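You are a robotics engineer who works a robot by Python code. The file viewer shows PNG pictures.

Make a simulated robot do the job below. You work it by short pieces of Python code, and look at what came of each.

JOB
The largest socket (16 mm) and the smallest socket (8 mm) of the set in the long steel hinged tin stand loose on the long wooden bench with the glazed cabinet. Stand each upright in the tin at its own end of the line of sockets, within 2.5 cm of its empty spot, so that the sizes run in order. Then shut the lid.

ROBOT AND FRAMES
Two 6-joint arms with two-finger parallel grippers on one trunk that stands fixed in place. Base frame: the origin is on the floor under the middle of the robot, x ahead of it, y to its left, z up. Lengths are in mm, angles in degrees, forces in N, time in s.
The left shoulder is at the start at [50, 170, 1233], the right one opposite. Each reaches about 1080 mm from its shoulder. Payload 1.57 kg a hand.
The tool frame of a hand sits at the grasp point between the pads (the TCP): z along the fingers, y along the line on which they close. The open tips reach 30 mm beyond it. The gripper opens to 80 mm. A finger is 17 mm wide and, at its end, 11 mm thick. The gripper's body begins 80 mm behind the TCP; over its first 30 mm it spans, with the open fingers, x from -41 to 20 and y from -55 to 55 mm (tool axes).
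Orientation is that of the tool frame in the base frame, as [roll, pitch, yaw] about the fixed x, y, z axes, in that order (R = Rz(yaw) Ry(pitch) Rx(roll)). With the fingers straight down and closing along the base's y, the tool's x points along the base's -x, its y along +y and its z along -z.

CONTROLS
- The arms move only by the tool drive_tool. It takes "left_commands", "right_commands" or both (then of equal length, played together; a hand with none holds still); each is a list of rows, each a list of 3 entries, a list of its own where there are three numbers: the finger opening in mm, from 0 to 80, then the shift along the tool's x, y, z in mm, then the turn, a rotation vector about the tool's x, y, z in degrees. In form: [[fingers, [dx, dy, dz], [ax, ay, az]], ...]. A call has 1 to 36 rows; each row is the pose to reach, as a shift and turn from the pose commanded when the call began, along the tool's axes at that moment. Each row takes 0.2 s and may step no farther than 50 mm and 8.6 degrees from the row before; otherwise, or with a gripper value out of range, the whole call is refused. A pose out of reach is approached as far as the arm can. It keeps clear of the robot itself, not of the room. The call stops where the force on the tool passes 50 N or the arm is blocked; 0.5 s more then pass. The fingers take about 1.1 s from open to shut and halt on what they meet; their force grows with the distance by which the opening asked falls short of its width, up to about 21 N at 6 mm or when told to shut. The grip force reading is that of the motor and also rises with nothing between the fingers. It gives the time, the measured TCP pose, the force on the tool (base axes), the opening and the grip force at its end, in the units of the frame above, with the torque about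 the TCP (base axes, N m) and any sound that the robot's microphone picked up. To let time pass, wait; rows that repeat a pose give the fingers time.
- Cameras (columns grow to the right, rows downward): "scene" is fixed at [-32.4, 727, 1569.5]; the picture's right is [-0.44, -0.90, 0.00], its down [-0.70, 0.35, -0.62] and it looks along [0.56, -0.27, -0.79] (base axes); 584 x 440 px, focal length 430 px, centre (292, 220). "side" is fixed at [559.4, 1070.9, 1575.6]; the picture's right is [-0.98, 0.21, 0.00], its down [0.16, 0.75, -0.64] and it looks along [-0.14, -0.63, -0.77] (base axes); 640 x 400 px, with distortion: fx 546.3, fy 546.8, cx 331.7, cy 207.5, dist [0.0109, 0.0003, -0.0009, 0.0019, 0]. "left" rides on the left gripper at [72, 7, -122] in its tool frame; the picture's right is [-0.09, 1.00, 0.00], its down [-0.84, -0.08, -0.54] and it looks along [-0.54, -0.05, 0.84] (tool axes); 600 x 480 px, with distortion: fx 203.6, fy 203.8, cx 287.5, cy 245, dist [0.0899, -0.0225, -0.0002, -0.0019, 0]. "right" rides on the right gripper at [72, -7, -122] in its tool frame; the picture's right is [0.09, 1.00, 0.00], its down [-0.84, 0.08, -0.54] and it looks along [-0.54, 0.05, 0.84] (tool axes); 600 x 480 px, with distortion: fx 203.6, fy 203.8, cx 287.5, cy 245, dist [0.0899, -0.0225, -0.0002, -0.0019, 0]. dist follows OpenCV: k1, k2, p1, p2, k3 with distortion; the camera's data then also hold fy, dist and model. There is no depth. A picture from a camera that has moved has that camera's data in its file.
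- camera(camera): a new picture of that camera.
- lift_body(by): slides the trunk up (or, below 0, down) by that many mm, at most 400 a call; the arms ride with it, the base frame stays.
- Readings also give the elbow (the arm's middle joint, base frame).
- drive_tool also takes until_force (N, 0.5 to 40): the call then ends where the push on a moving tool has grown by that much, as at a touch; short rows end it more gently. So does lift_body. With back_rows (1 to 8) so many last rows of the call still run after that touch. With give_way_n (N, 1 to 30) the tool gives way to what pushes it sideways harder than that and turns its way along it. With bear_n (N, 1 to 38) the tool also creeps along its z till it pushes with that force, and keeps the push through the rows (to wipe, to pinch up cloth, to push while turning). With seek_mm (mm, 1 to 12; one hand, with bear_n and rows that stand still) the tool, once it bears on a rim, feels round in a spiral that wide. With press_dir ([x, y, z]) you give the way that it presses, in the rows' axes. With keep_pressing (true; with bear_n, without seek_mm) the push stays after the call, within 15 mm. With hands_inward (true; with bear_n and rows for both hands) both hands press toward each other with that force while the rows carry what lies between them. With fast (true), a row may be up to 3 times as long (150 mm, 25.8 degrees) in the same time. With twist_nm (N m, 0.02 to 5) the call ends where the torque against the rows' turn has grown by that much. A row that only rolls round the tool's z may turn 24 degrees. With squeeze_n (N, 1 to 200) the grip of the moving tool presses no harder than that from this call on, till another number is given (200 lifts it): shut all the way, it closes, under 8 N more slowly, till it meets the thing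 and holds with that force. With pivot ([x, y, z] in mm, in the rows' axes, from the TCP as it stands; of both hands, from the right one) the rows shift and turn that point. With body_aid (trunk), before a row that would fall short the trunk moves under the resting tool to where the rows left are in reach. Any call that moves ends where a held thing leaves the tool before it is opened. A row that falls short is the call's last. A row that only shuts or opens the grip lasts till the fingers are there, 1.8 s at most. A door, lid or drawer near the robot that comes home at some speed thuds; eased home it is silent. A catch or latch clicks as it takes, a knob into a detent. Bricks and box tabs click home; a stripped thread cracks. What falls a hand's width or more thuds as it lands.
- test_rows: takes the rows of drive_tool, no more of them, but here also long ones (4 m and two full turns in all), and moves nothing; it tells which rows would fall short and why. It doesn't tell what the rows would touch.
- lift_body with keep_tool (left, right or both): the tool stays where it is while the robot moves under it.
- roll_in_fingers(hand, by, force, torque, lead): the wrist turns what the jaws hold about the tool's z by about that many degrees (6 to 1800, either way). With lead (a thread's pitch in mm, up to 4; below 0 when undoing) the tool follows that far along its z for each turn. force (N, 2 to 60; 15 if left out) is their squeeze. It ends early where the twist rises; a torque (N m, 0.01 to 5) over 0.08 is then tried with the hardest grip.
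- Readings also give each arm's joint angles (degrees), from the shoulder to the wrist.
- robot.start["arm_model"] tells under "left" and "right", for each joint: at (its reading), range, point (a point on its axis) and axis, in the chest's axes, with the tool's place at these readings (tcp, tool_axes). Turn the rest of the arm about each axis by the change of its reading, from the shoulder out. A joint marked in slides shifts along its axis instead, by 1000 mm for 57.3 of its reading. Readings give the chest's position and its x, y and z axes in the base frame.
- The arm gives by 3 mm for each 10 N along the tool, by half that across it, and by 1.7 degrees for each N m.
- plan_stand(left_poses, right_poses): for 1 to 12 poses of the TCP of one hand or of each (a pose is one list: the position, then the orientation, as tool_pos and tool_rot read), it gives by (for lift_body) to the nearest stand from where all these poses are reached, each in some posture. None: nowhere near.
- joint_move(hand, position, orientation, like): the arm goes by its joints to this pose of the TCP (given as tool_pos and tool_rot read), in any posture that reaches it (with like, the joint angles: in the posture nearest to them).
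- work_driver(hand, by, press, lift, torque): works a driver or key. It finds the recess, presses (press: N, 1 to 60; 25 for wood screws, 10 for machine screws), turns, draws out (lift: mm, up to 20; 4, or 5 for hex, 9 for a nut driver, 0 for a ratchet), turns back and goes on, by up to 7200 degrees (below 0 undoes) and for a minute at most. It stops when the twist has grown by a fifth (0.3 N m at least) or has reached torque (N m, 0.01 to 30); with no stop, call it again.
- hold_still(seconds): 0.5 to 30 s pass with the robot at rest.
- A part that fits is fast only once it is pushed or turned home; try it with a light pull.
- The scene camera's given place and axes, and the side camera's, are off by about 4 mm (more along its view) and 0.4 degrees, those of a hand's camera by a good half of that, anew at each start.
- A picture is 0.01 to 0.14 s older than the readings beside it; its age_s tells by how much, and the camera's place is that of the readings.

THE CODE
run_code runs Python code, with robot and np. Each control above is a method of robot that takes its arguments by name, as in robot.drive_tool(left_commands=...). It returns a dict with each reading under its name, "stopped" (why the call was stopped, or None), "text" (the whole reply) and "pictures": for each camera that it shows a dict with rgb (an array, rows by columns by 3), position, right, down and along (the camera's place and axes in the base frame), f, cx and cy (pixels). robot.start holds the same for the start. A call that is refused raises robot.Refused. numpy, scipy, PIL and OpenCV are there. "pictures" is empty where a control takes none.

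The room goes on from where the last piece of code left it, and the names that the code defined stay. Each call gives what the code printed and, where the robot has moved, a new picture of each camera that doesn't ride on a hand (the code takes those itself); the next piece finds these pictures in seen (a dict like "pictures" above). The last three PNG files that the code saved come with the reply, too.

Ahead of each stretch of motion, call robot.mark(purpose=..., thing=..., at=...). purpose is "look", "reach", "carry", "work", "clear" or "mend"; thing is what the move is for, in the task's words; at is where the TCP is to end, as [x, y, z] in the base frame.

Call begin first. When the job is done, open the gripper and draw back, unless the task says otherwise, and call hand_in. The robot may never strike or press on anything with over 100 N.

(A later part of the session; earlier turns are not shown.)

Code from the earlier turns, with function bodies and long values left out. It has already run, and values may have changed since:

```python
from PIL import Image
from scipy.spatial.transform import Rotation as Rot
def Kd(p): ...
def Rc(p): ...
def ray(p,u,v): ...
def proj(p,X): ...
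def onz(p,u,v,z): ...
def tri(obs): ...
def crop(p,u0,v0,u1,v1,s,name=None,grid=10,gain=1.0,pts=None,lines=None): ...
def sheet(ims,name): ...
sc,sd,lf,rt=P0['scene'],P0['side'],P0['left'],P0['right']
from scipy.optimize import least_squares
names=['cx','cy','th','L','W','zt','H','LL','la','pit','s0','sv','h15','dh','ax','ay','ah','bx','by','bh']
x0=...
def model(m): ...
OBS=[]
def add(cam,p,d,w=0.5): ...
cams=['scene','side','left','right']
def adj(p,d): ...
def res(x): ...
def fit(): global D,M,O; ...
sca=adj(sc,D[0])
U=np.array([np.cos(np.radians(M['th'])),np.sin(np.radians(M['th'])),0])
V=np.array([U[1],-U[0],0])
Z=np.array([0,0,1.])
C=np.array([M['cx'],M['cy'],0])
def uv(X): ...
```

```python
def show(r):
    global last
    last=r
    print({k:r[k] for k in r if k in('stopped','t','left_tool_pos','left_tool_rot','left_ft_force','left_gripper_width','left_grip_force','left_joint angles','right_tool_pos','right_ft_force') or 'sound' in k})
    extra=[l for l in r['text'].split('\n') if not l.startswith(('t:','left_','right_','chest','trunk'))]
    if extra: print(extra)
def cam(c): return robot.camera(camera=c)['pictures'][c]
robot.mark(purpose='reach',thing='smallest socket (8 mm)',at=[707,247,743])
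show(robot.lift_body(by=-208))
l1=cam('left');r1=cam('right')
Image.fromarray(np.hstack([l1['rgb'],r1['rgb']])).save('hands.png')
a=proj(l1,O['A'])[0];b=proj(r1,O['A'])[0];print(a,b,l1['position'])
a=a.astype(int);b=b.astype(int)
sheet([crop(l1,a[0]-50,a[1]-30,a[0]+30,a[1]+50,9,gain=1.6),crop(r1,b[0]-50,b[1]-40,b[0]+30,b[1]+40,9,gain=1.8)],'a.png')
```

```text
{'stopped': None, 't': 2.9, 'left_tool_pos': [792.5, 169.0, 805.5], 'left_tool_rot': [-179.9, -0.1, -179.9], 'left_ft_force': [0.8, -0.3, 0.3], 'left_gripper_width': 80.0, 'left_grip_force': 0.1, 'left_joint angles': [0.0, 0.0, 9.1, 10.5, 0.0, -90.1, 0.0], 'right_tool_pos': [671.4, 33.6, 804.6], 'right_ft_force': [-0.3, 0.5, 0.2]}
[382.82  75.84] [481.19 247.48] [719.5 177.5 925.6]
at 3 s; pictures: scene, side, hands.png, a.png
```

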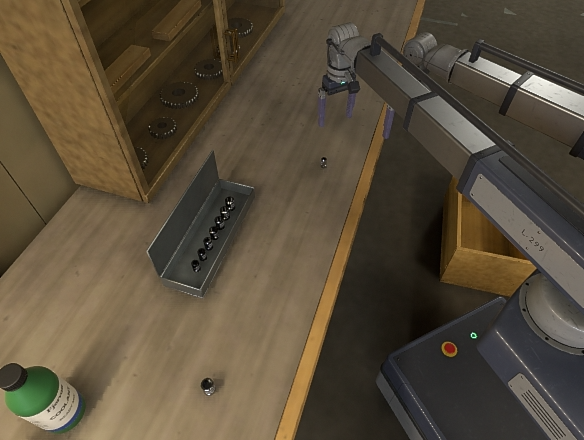

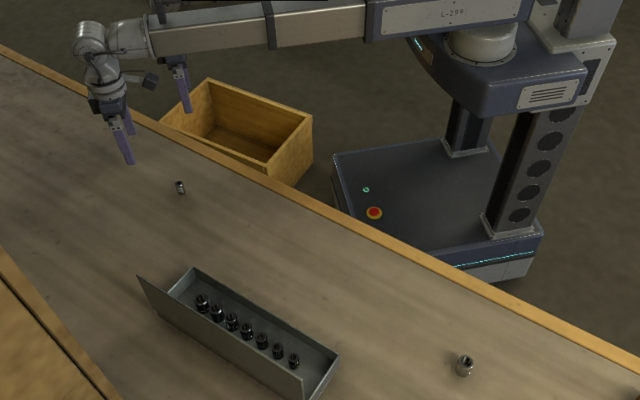

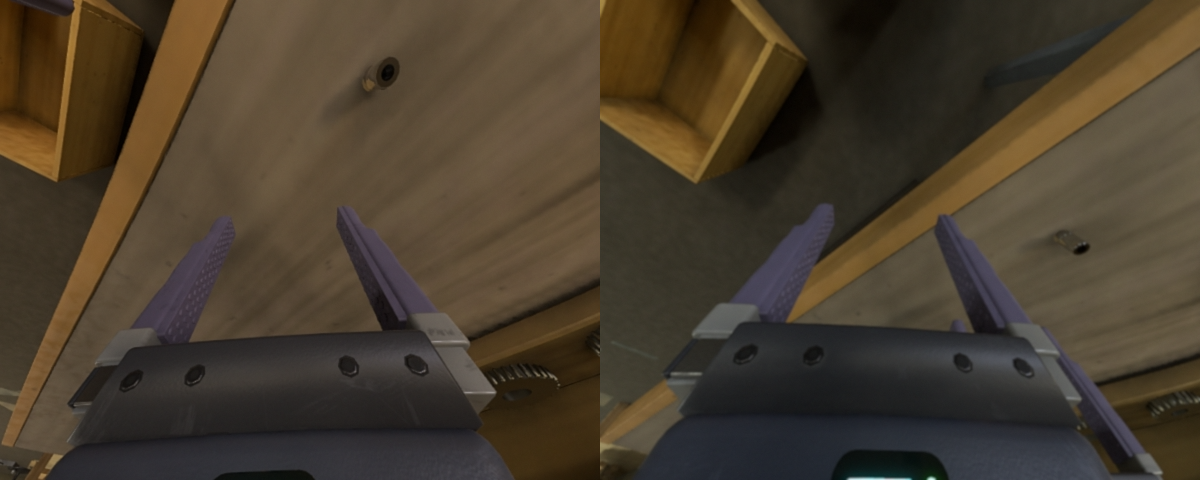

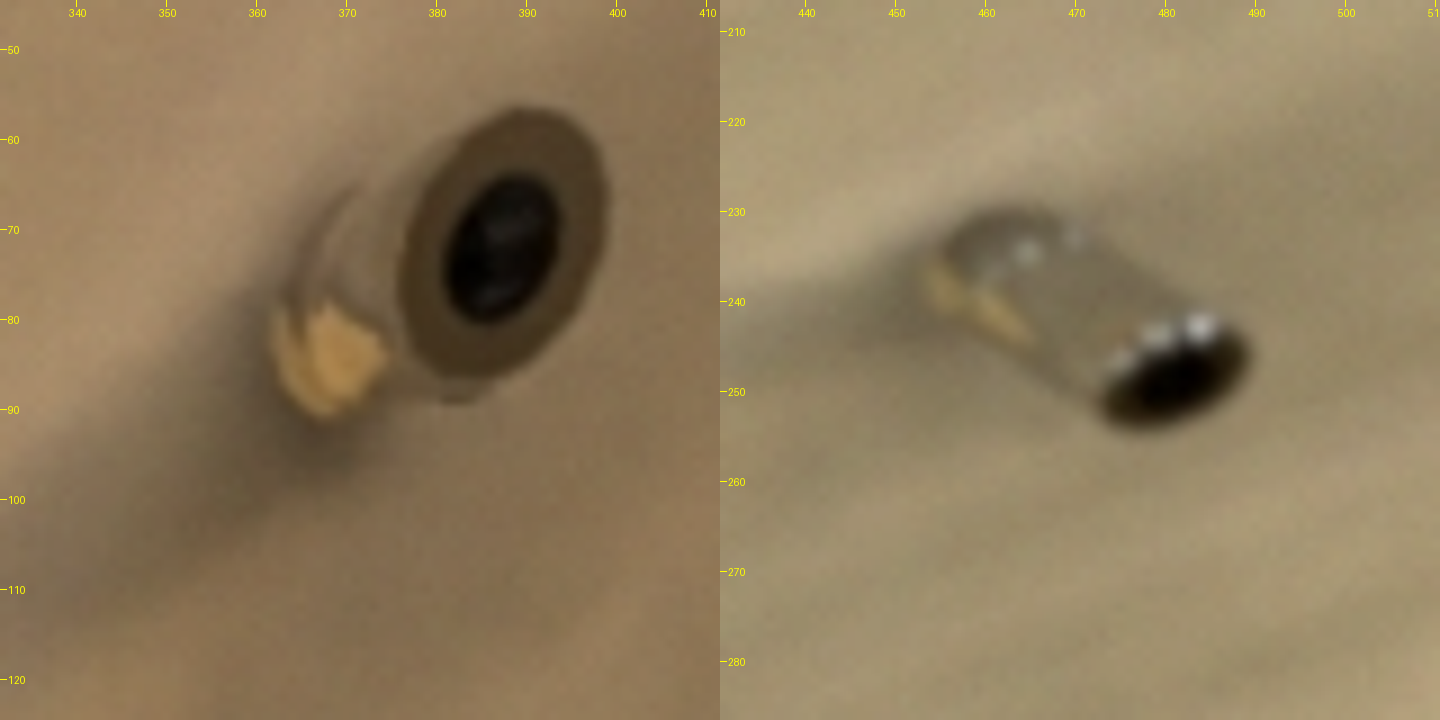

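```python
add('left',l1,dict(A=(387.3,72.2),A0=(371.5,77.7)),1.0)
add('right',r1,dict(A=(480.9,248.2),A0=(461.5,235.7)),1.0)
fit()
def pose(r,h='left'): return np.array(r[h+'_tool_pos']),Rot.from_euler('xyz',r[h+'_tool_rot'],degrees=True).as_matrix()
def fing(r,h='left',w=None):
    p,R=pose(r,h);w=(w or r[h+'_gripper_width'])/2;L=[]
    for s in(-1,1):
        L.append([[8.5,s*w,30],[-8.5,s*w,30],[-8.5,s*(w+11),30],[8.5,s*(w+11),30],[8.5,s*w,30]])
        L.append([[8.5,s*w,30],[8.5,s*w,0],[-8.5,s*w,0],[-8.5,s*w,30]])
    return [np.array(l)@R.T+p for l in L]
def circ(c,r): 
    t=np.linspace(0,2*np.pi,33);return c+r*np.c_[np.cos(t),np.sin(t),0*t]
la=adj(l1,D[2])
crop(l1,190,190,390,270,7,'a.png',gain=1.6,lines=[proj(la,l) for l in fing(last)])
s1=seen['scene'];d1=seen['side']
sheet([crop(s1,305,15,405,145,7,gain=1.6,lines=[proj(adj(s1,D[0]),l) for l in fing(last)+fing(last,'right')]),crop(d1,70,10,210,175,6,gain=1.6,lines=[proj(adj(d1,D[1]),l) for l in fing(last)+fing(last,'right')])],'b.png')
crop(l1,345,45,415,105,10,'c.png',gain=1.6,lines=[proj(la,circ(O['A'],8)),proj(la,circ(O['A0'],8))])
R1=last
```

```text
cost 19.344580731835176 128
{'cx': (611.7, 1.7), 'cy': (615.6, 2.0), 'th': (135.0, 0.2), 'L': (317.6, 1.2), 'W': (98.2, 0.8), 'zt': (705.0, 2.5), 'H': (36.3, 0.8), 'LL': (102.4, 0.9), 'la': (91.7, 0.5), 'pit': (33.0, 0.2), 's0': (-1.4, 0.4), 'sv': (-5.5, 0.5), 'h15': (33.9, 0.9), 'dh': (0.4, 0.3), 'ax': (707.4, 1.6), 'ay': (247.5, 1.6), 'ah': (28.4, 1.0), 'bx': (268.8, 2.1), 'by': (748.8, 2.3), 'bh': (33.4, 1.9)}
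[[ 3.1  -0.87 -1.82  0.11 -0.47 -0.16]
 [ 0.35  0.19  1.38 -0.08 -0.02 -0.18]
 [-0.36  0.24  2.26  0.01 -0.15  0.06]
 [ 1.49  0.25 -0.72  0.04 -0.08 -0.16]]
at 3 s; pictures: a.png, b.png, c.png
```

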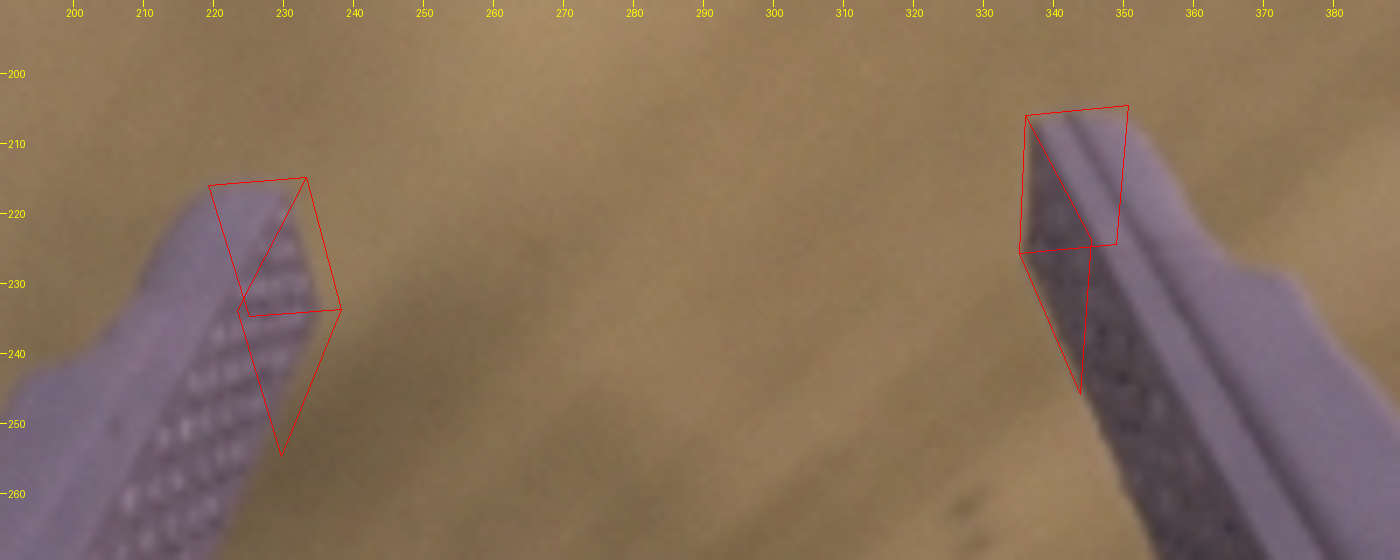

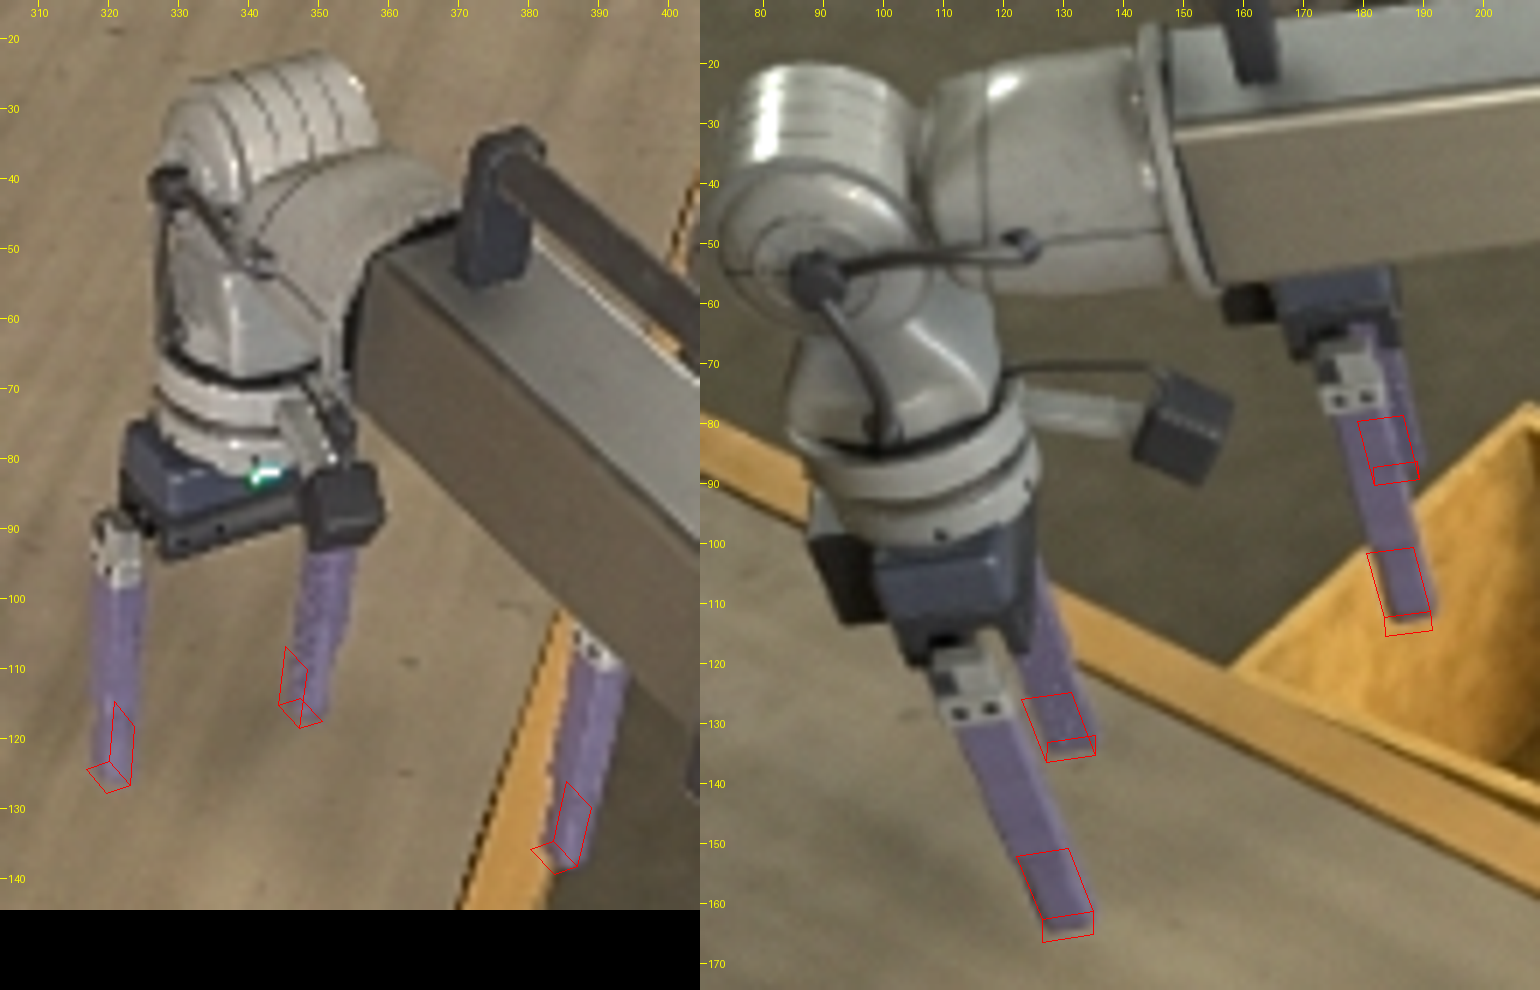

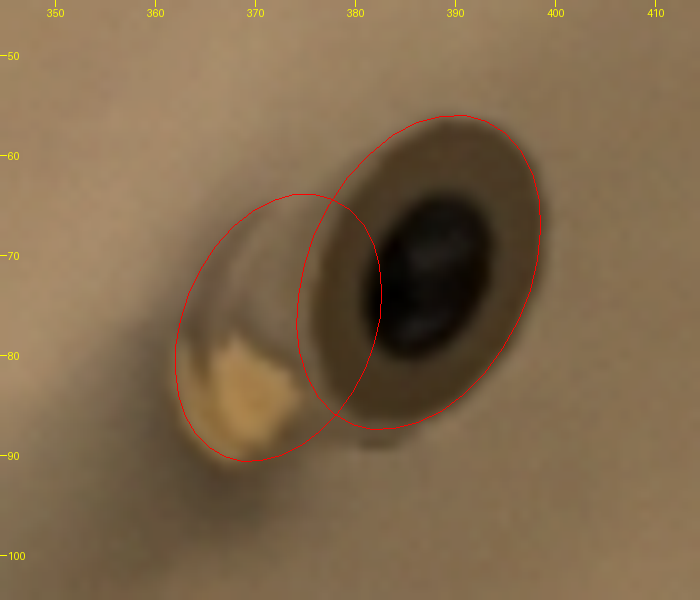

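```python
def Ry(psi): return Rot.from_euler('xyz',[180,0,psi],degrees=True).as_matrix()
CMD=[np.array([792.7,169.4,805.4]),Ry(180)]
def rows_for(poses,ws):
    p0,R0=CMD
    return [[float(w),(R0.T@(p-p0)).round(2).tolist(),np.degrees(Rot.from_matrix(R0.T@R).as_rotvec()).round(2).tolist()] for (p,R),w in zip(poses,ws)]
def ease(n): 
    t=np.arange(1,n+1)/n; return (1-np.cos(np.pi*t))/2
def line(xy,R1,n):
    p0,R0=CMD;p1=np.array([xy[0],xy[1],p0[2]]);rv=Rot.from_matrix(R0.T@R1).as_rotvec()
    return [(p0+(p1-p0)*s,R0@Rot.from_rotvec(rv*s).as_matrix()) for s in ease(n)]
def play(poses,w,**k):
    ws=w if np.ndim(w) else [w]*len(poses)
    rows=rows_for(poses,ws)
    t=robot.test_rows(left_commands=rows)['text']
    if 'would fall short' in t and not k.pop('force',False): print('NOT RUN:',t);return
    k.pop('force',None)
    r=robot.drive_tool(left_commands=rows,**k);show(r)
    CMD[:]=[poses[-1][0].copy(),poses[-1][1].copy()]
    return r
def lift(by,**k):
    r=robot.lift_body(by=float(by),**k);show(r)
    CMD[0]=CMD[0]+np.array([0,0,by]) if not r['stopped'] else np.array([CMD[0][0],CMD[0][1],r['left_tool_pos'][2]])
    return r
ps=line(O['A'],Ry(135),9)
print(robot.test_rows(left_commands=rows_for(ps,[38]*9))['text'])
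play(ps,38)
l2=cam('left');la=adj(l2,D[2])
Image.fromarray(l2['rgb']).save('hands.png')
crop(l2,230,140,350,250,8,'a.png',gain=1.6,lines=[proj(la,l) for l in fing(last)]+[proj(la,circ(O['A'],7.5)),proj(la,circ(O['A0'],8))])
```

```text
every row is in reach
{'stopped': None, 't': 5.6, 'left_tool_pos': [708.3, 247.3, 804.1], 'left_tool_rot': [-180.0, 0.0, 135.0], 'left_ft_force': [-0.4, 0.1, -0.5], 'left_gripper_width': 38.2, 'left_grip_force': 0.2, 'left_joint angles': [6.7, 0.0, 6.8, 8.2, 0.0, -89.9, -51.7], 'right_tool_pos': [671.1, 32.9, 804.6], 'right_ft_force': [0.9, -0.2, 0.4]}
["left joints allow a turn about the tool's z of: [120.0, -220.0]"]
at 6 s; pictures: scene, side, hands.png, a.png
```

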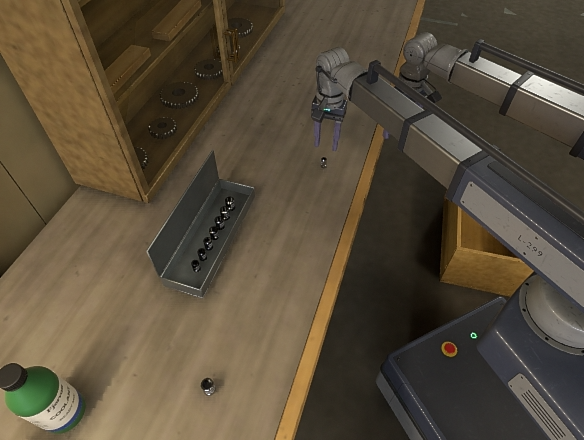

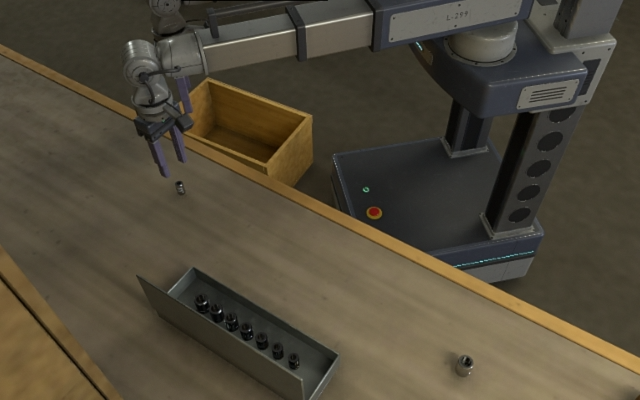

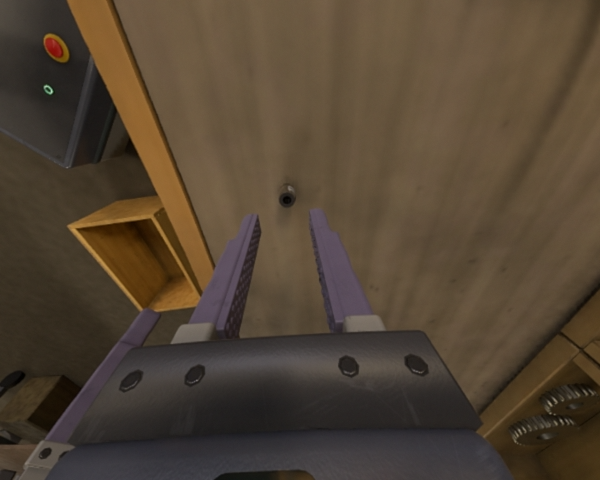

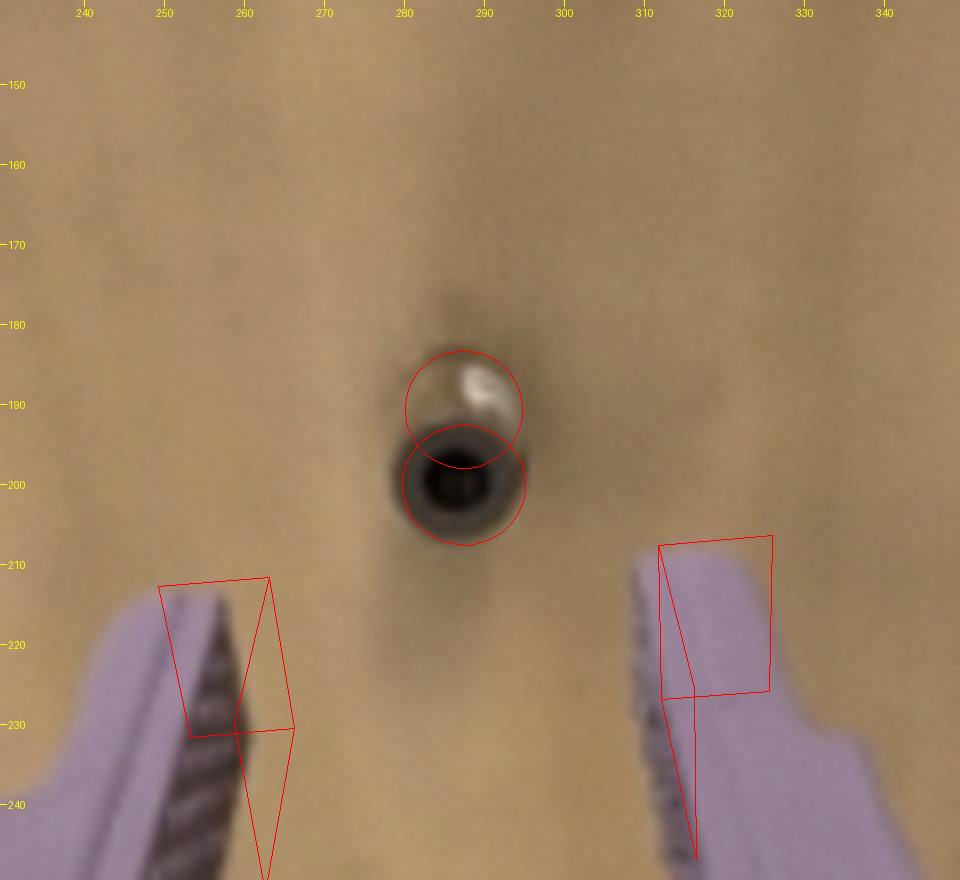

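```python
add('left',l2,dict(A=(286.5,199.6),A0=(286.6,189.9)),0.7)
lift(-59)
l3=cam('left');la=adj(l3,D[2])
crop(l3,230,170,350,270,8,'a.png',gain=1.6,lines=[proj(la,l) for l in fing(last)]+[proj(la,circ(O['A'],7.5)),proj(la,circ(O['A0'],8))])
play([tuple(CMD)],0,squeeze_n=14)
l4=cam('left');la=adj(l4,D[2])
crop(l4,230,170,350,270,8,'b.png',gain=1.6,lines=[proj(la,circ(O['A'],7.5)),proj(la,circ(O['A0'],8))])
```

```text
{'stopped': None, 't': 6.9, 'left_tool_pos': [708.3, 247.7, 744.8], 'left_tool_rot': [-180.0, 0.0, 135.0], 'left_ft_force': [0.3, 0.7, 0.3], 'left_gripper_width': 38.2, 'left_grip_force': 0.0, 'left_joint angles': [6.7, 0.0, 6.8, 8.2, 0.0, -89.9, -51.7], 'right_tool_pos': [671.2, 33.4, 744.9], 'right_ft_force': [-0.1, 0.9, -0.2]}
{'stopped': None, 't': 8.2, 'left_tool_pos': [708.2, 247.4, 744.8], 'left_tool_rot': [-179.8, 0.0, 134.9], 'left_ft_force': [-0.5, -0.1, 0.6], 'left_gripper_width': 17.3, 'left_grip_force': 12.4, 'left_joint angles': [6.7, 0.0, 6.8, 8.2, 0.1, -90.1, -51.7], 'right_tool_pos': [671.2, 33.4, 744.9], 'right_ft_force': [-0.2, 0.1, -0.2]}
["left joints allow a turn about the tool's z of: [120.0, -220.0]"]
at 8 s; pictures: scene, side, a.png, b.png
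```

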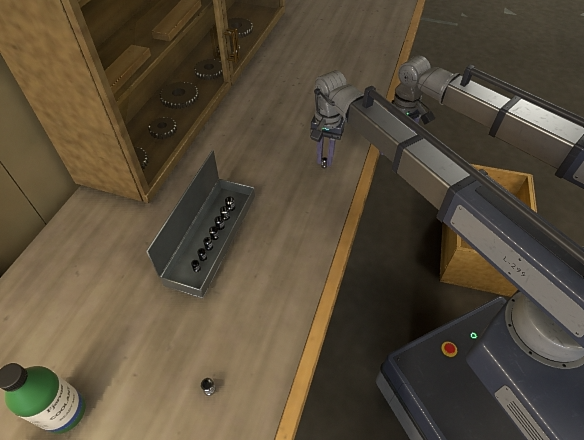

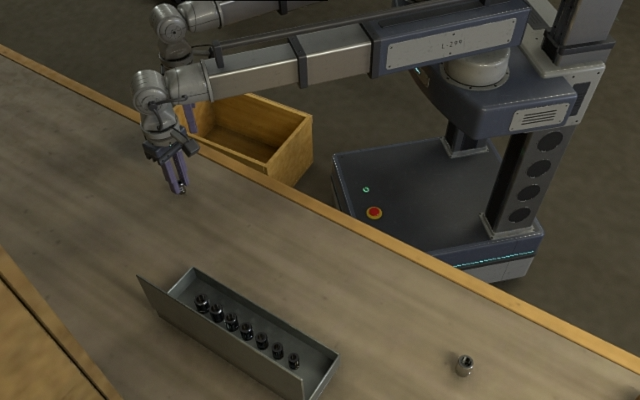

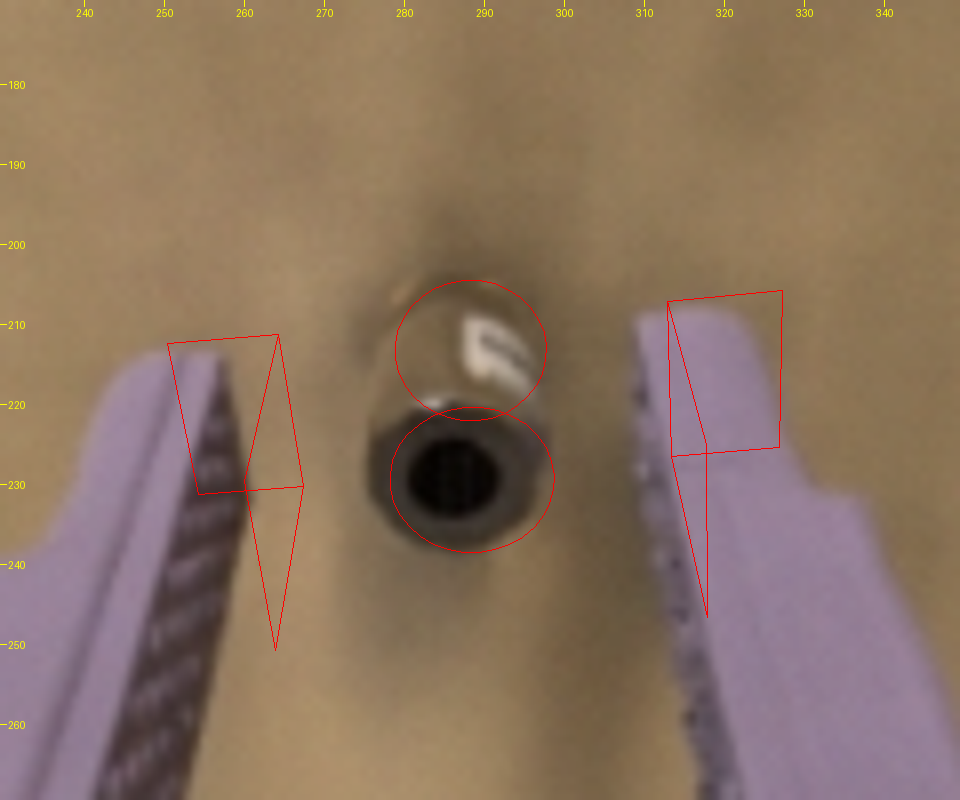

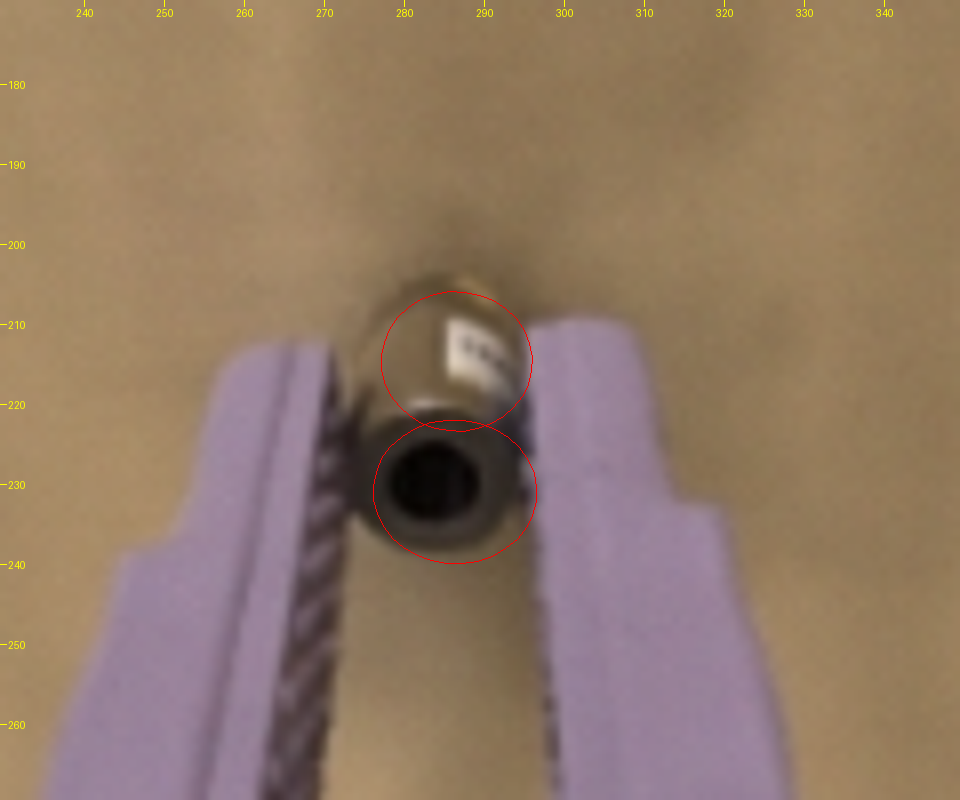

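```python
add('left',l3,dict(A=(286.1,229.2),A0=(286.6,212.5)),1.0)
fit()
robot.mark(purpose='carry',thing='smallest socket (8 mm)',at=[round(O['s8'][0]),round(O['s8'][1]),747])
lift(58)
print(O['s8'])
play(line(O['s8'],Ry(135),17),0)
def tinlines(p):
    L=[[O[k] for k in('frontBig','frontSmall','hingeSmall','hingeBig','frontBig')],[O[k] for k in('hingeSmall','lidSmall','lidBig','hingeBig')]]
    out=[]
    for l in L:
        for a,b in zip(l[:-1],l[1:]):
            X=np.linspace(a,b,60);c=(X-p['position'])@Rc(p).T
            X=X[(c[:,2]>0)&(np.hypot(c[:,0],c[:,1])<1.8*c[:,2])]
            if len(X)>1: out.append(proj(p,X))
    return out
l5=cam('left');la=adj(l5,D[2])
crop(l5,0,0,600,480,2,'hands.png',gain=1.4,grid=50,lines=tinlines(la))
crop(l5,220,140,420,330,6,'a.png',gain=1.8,pts=proj(la,[O[k] for k in O if k[0] in 'sfhl']))
```

```text
cost 20.64824095066041 136
{'cx': (610.8, 1.2), 'cy': (616.5, 1.2), 'th': (135.0, 0.2), 'L': (317.3, 1.1), 'W': (98.2, 0.7), 'zt': (705.1, 1.9), 'H': (36.5, 0.7), 'LL': (102.4, 0.9), 'la': (91.7, 0.5), 'pit': (32.9, 0.2), 's0': (-1.4, 0.4), 'sv': (-5.5, 0.5), 'h15': (34.1, 0.9), 'dh': (0.4, 0.3), 'ax': (706.5, 1.0), 'ay': (248.6, 0.9), 'ah': (28.5, 0.9), 'bx': (267.9, 1.9), 'by': (749.5, 1.8), 'bh': (33.5, 1.9)}
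[[ 3.05 -0.73 -2.35  0.14 -0.45 -0.14]
 [ 0.93  0.48  1.3  -0.08 -0.04 -0.16]
 [ 0.85 -0.2   1.46  0.01 -0.15  0.11]
 [ 2.21 -0.15 -1.55  0.04 -0.1  -0.15]]
{'stopped': None, 't': 9.5, 'left_tool_pos': [707.7, 248.0, 803.2], 'left_tool_rot': [-179.8, 0.0, 134.9], 'left_ft_force': [0.1, 0.4, -0.4], 'left_gripper_width': 17.1, 'left_grip_force': 11.9, 'left_joint angles': [6.7, 0.0, 6.8, 8.2, 0.1, -90.1, -51.7], 'right_tool_pos': [670.8, 34.1, 802.2], 'right_ft_force': [0.4, -1.2, -0.2]}
[514.73 704.84 736.2 ]
{'stopped': None, 't': 11.0, 'left_tool_pos': [658.1, 367.0, 801.3], 'left_tool_rot': [-179.8, 0.1, 134.9], 'left_ft_force': [-0.3, 0.1, -0.9], 'left_gripper_width': 17.1, 'left_grip_force': 12.3, 'left_joint angles': [18.0, 0.0, 6.2, 7.5, 0.1, -90.1, -63.0], 'right_tool_pos': [670.7, 34.1, 802.3], 'right_ft_force': [-0.3, 0.2, 0.5]}
["left hand out of reach, approached as far as the arm can: row 6 (row 6: the arm can't take that pose from this posture; short by 10.0 mm and 0.0 degrees)", "left joints allow a turn about the tool's z of: [110.0, -230.0]"]
at 11 s; pictures: scene, side, hands.png, a.png
```

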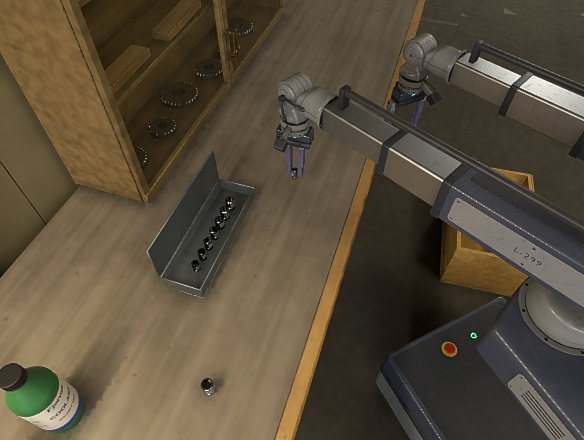

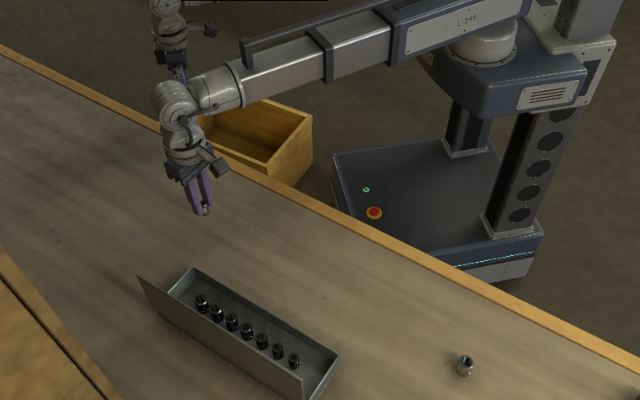

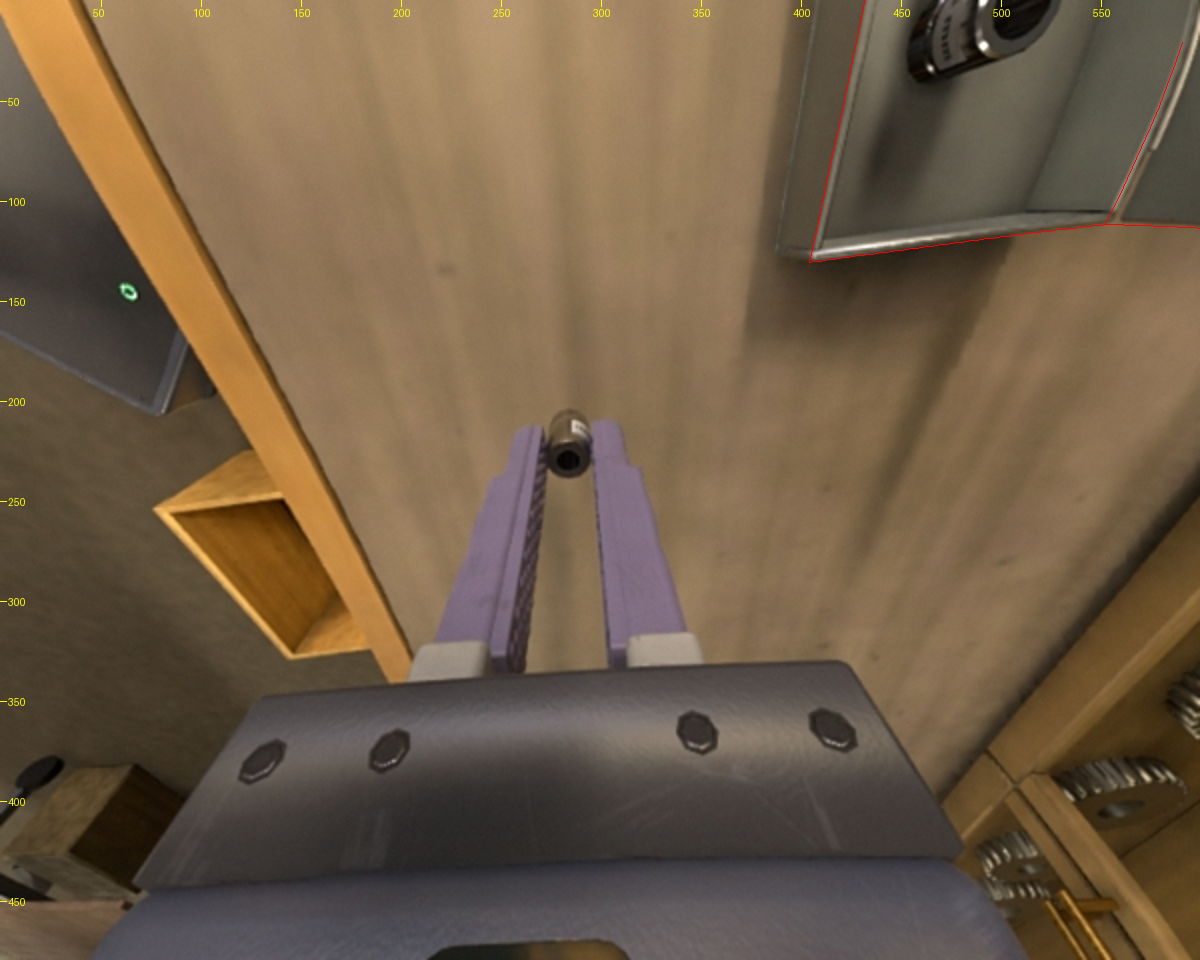

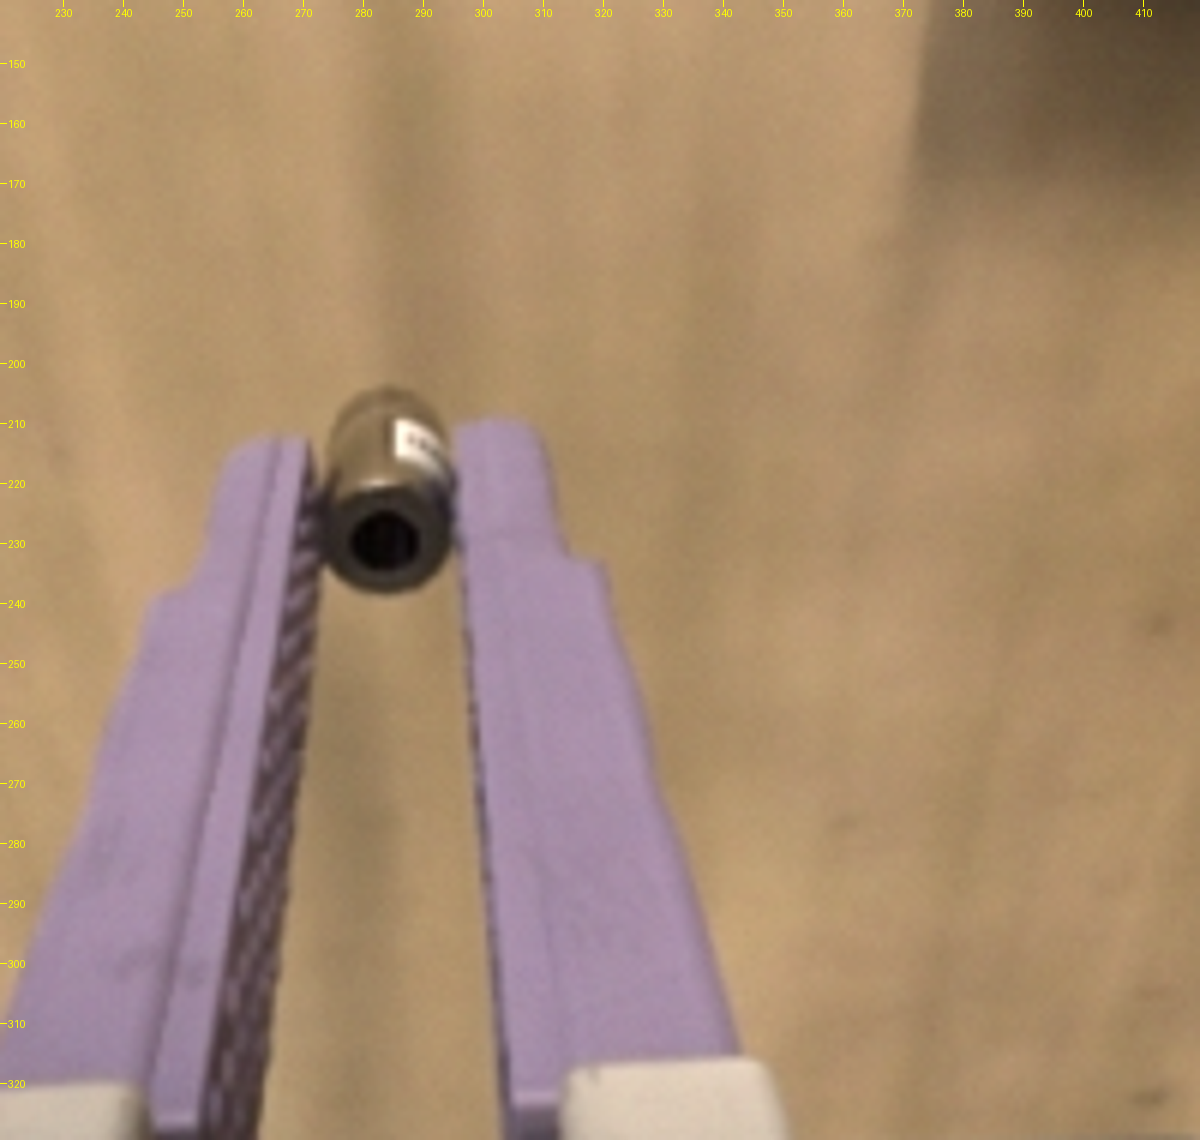

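```python
import re,time
print(last['text'])
CMD[0]=np.array(last['left_tool_pos']);CMD[1]=Ry(135)
def short(sh,rv=(0,0,0)):
    t=robot.test_rows(left_commands=[[0,[float(a) for a in sh],[float(a) for a in rv]]])['text']
    m=re.search(r'short by ([\d.]+) mm and ([\d.]+)',t)
    return (float(m[1]),float(m[2])) if m else (0 if 'every row' in t else t)
t0=time.time()
for xy in ([0,0],[340,135],[340,0],[0,135]):
    print(xy,[(dz,short(xy+[dz])) for dz in(-20,-8,-5,-3,-2,-1,0,1,2,3,5,8,20)])
print(time.time()-t0)
```

```text
t: 11.0
left_tool_pos: [658.1, 367.0, 801.3]
left_tool_rot: [-179.8, 0.1, 134.9]
left_ft_force: [-0.3, 0.1, -0.9]
left_wrist_torque: [0.0, -0.03, 0.0]
left_gripper_width: 17.1
left_grip_force: 12.3
left_joint angles: [18.0, 0.0, 6.2, 7.5, 0.1, -90.1, -63.0]
left_elbow: [563.2, 335.3, 1024.9]
left hand out of reach, approached as far as the arm can: row 6 (row 6: the arm can't take that pose from this posture; short by 10.0 mm and 0.0 degrees)
right_tool_pos: [670.7, 34.1, 802.3]
right_tool_rot: [-180.0, -0.1, -180.0]
right_ft_force: [-0.3, 0.2, 0.5]
right_wrist_torque: [-0.01, -0.02, -0.01]
right_gripper_width: 80.2
right_grip_force: 0.1
right_joint angles: [-18.2, 0.0, 8.0, 6.5, 0.0, -90.0, 18.2]
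right_elbow: [574.9, 3.6, 1023.1]
left joints allow a turn about the tool's z of: [110.0, -230.0]
trunk travel left (down, up): [-529.0, 441.0]
chest position: [0.8, 1.2, 1023.8]
chest axes: [[1.0, -0.0002, -0.0006], [0.0002, 1.0, -0.0006], [0.0006, 0.0006, 1.0]]
[0, 0] [(-20, (21.0, 0.0)), (-8, (9.0, 0.0)), (-5, (6.0, 0.0)), (-3, (4.0, 0.0)), (-2, 0), (-1, 0), (0, 0), (1, 0), (2, 0), (3, 0), (5, (4.0, 0.0)), (8, (7.0, 0.0)), (20, (19.0, 0.0))]
[340, 135] [(-20, (343.0, 0.0)), (-8, (320.0, 0.0)), (-5, (308.0, 0.0)), (-3, (286.0, 0.0)), (-2, (286.0, 0.0)), (-1, (44.0, 0.0)), (0, 0), (1, 0), (2, 0), (3, 0), (5, (103.0, 0.0)), (8, (185.0, 0.0)), (20, (298.0, 0.0))]
[340, 0] [(-20, (316.0, 0.0)), (-8, (291.0, 0.0)), (-5, (279.0, 0.0)), (-3, (267.0, 0.0)), (-2, (255.0, 0.0)), (-1, 0), (0, 0), (1, 0), (2, 0), (3, 0), (5, (110.0, 0.0)), (8, (158.0, 0.0)), (20, (280.0, 0.0))]
[0, 135] [(-20, (125.0, 0.0)), (-8, (113.0, 0.0)), (-5, (101.0, 0.0)), (-3, (90.0, 0.0)), (-2, (78.0, 0.0)), (-1, (56.0, 0.0)), (0, 0), (1, 0), (2, 0), (3, 0), (5, (23.0, 0.0)), (8, (67.0, 0.0)), (20, (125.0, 0.0))]
20.67318606376648
at 11 s; pictures: scene, side
```

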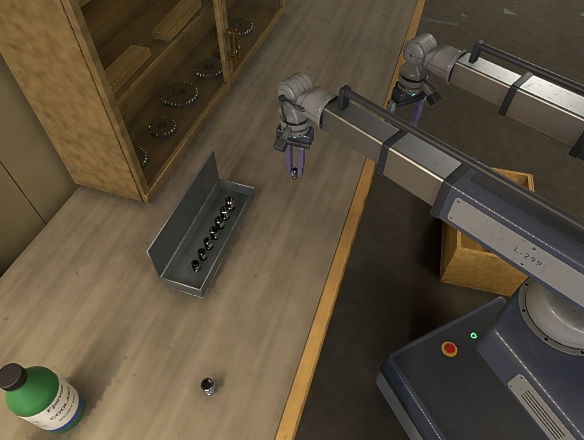

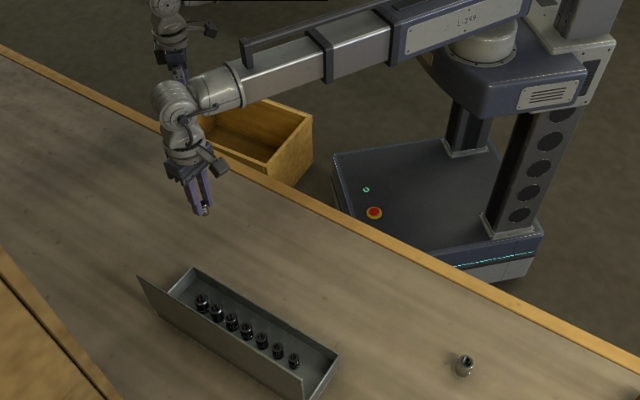

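```python
def band(sh,rv=(0,0,0),dn=(0,0,1)):
    sh=np.array(sh,float);dn=np.array(dn,float)
    ok=lambda d: short(sh+d*dn,rv)==0
    c=next((d for d in(0,2,-2,4,-4,6,-6,8,-8) if ok(d)),None)
    if c is None: return None
    e=[]
    for s in(-1,1):
        a,b=c,c+s*6.4
        for i in range(5):
            m=(a+b)/2
            if ok(m):a=m
            else:b=m
        e.append((a+b)/2)
    return e
def play(poses,w,fix=True,**k):
    ws=w if np.ndim(w) else [w]*len(poses)
    rows=rows_for(poses,ws)
    if fix:
        dn=CMD[1].T@-Z
        b0=band([0,0,0],dn=dn);b1=band(rows[-1][1],rows[-1][2],dn);print('bands',b0,b1)
        d0,d1=np.mean(b0),np.mean(b1);tot=max(np.linalg.norm(rows[-1][1]),1e-6)
        for r in rows:
            s=np.linalg.norm(r[1])/tot;r[1]=(np.array(r[1])+dn*(d0+(d1-d0)*s)).round(2).tolist()
    t=robot.test_rows(left_commands=rows)['text']
    if 'every row' not in t: print('NOT RUN:',t);raise RuntimeError
    r=robot.drive_tool(left_commands=rows,**k);show(r)
    if r['stopped'] or 'out of reach' in r['text']: CMD[:]=pose(r);print('EARLY END')
    else: CMD[:]=[poses[-1][0].copy(),poses[-1][1].copy()]
    return r
play(line(O['s8']+1.0*V,Ry(135),13),0)
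l6=cam('left');la=adj(l6,D[2])
crop(l6,0,0,600,480,2,'hands.png',gain=1.4,grid=50,lines=tinlines(la))
crop(l6,220,140,420,330,6,'a.png',gain=1.8,pts=proj(la,[O[k] for k in O if k[0] in 'sfhl']))
```

```text
bands [-2.1, 3.9] [-0.30000000000000004, 4.5]
{'stopped': None, 't': 14.0, 'left_tool_pos': [515.6, 706.2, 801.9], 'left_tool_rot': [-179.8, 0.0, 134.9], 'left_ft_force': [0.9, 0.8, -0.5], 'left_gripper_width': 17.1, 'left_grip_force': 12.2, 'left_joint angles': [49.0, 0.0, 8.3, 9.5, 0.0, -90.2, -94.0], 'right_tool_pos': [670.9, 34.5, 803.6], 'right_ft_force': [-0.3, 0.1, -0.1]}
["left joints allow a turn about the tool's z of: [70.0, -260.0]"]
at 14 s; pictures: scene, side, hands.png, a.png
```

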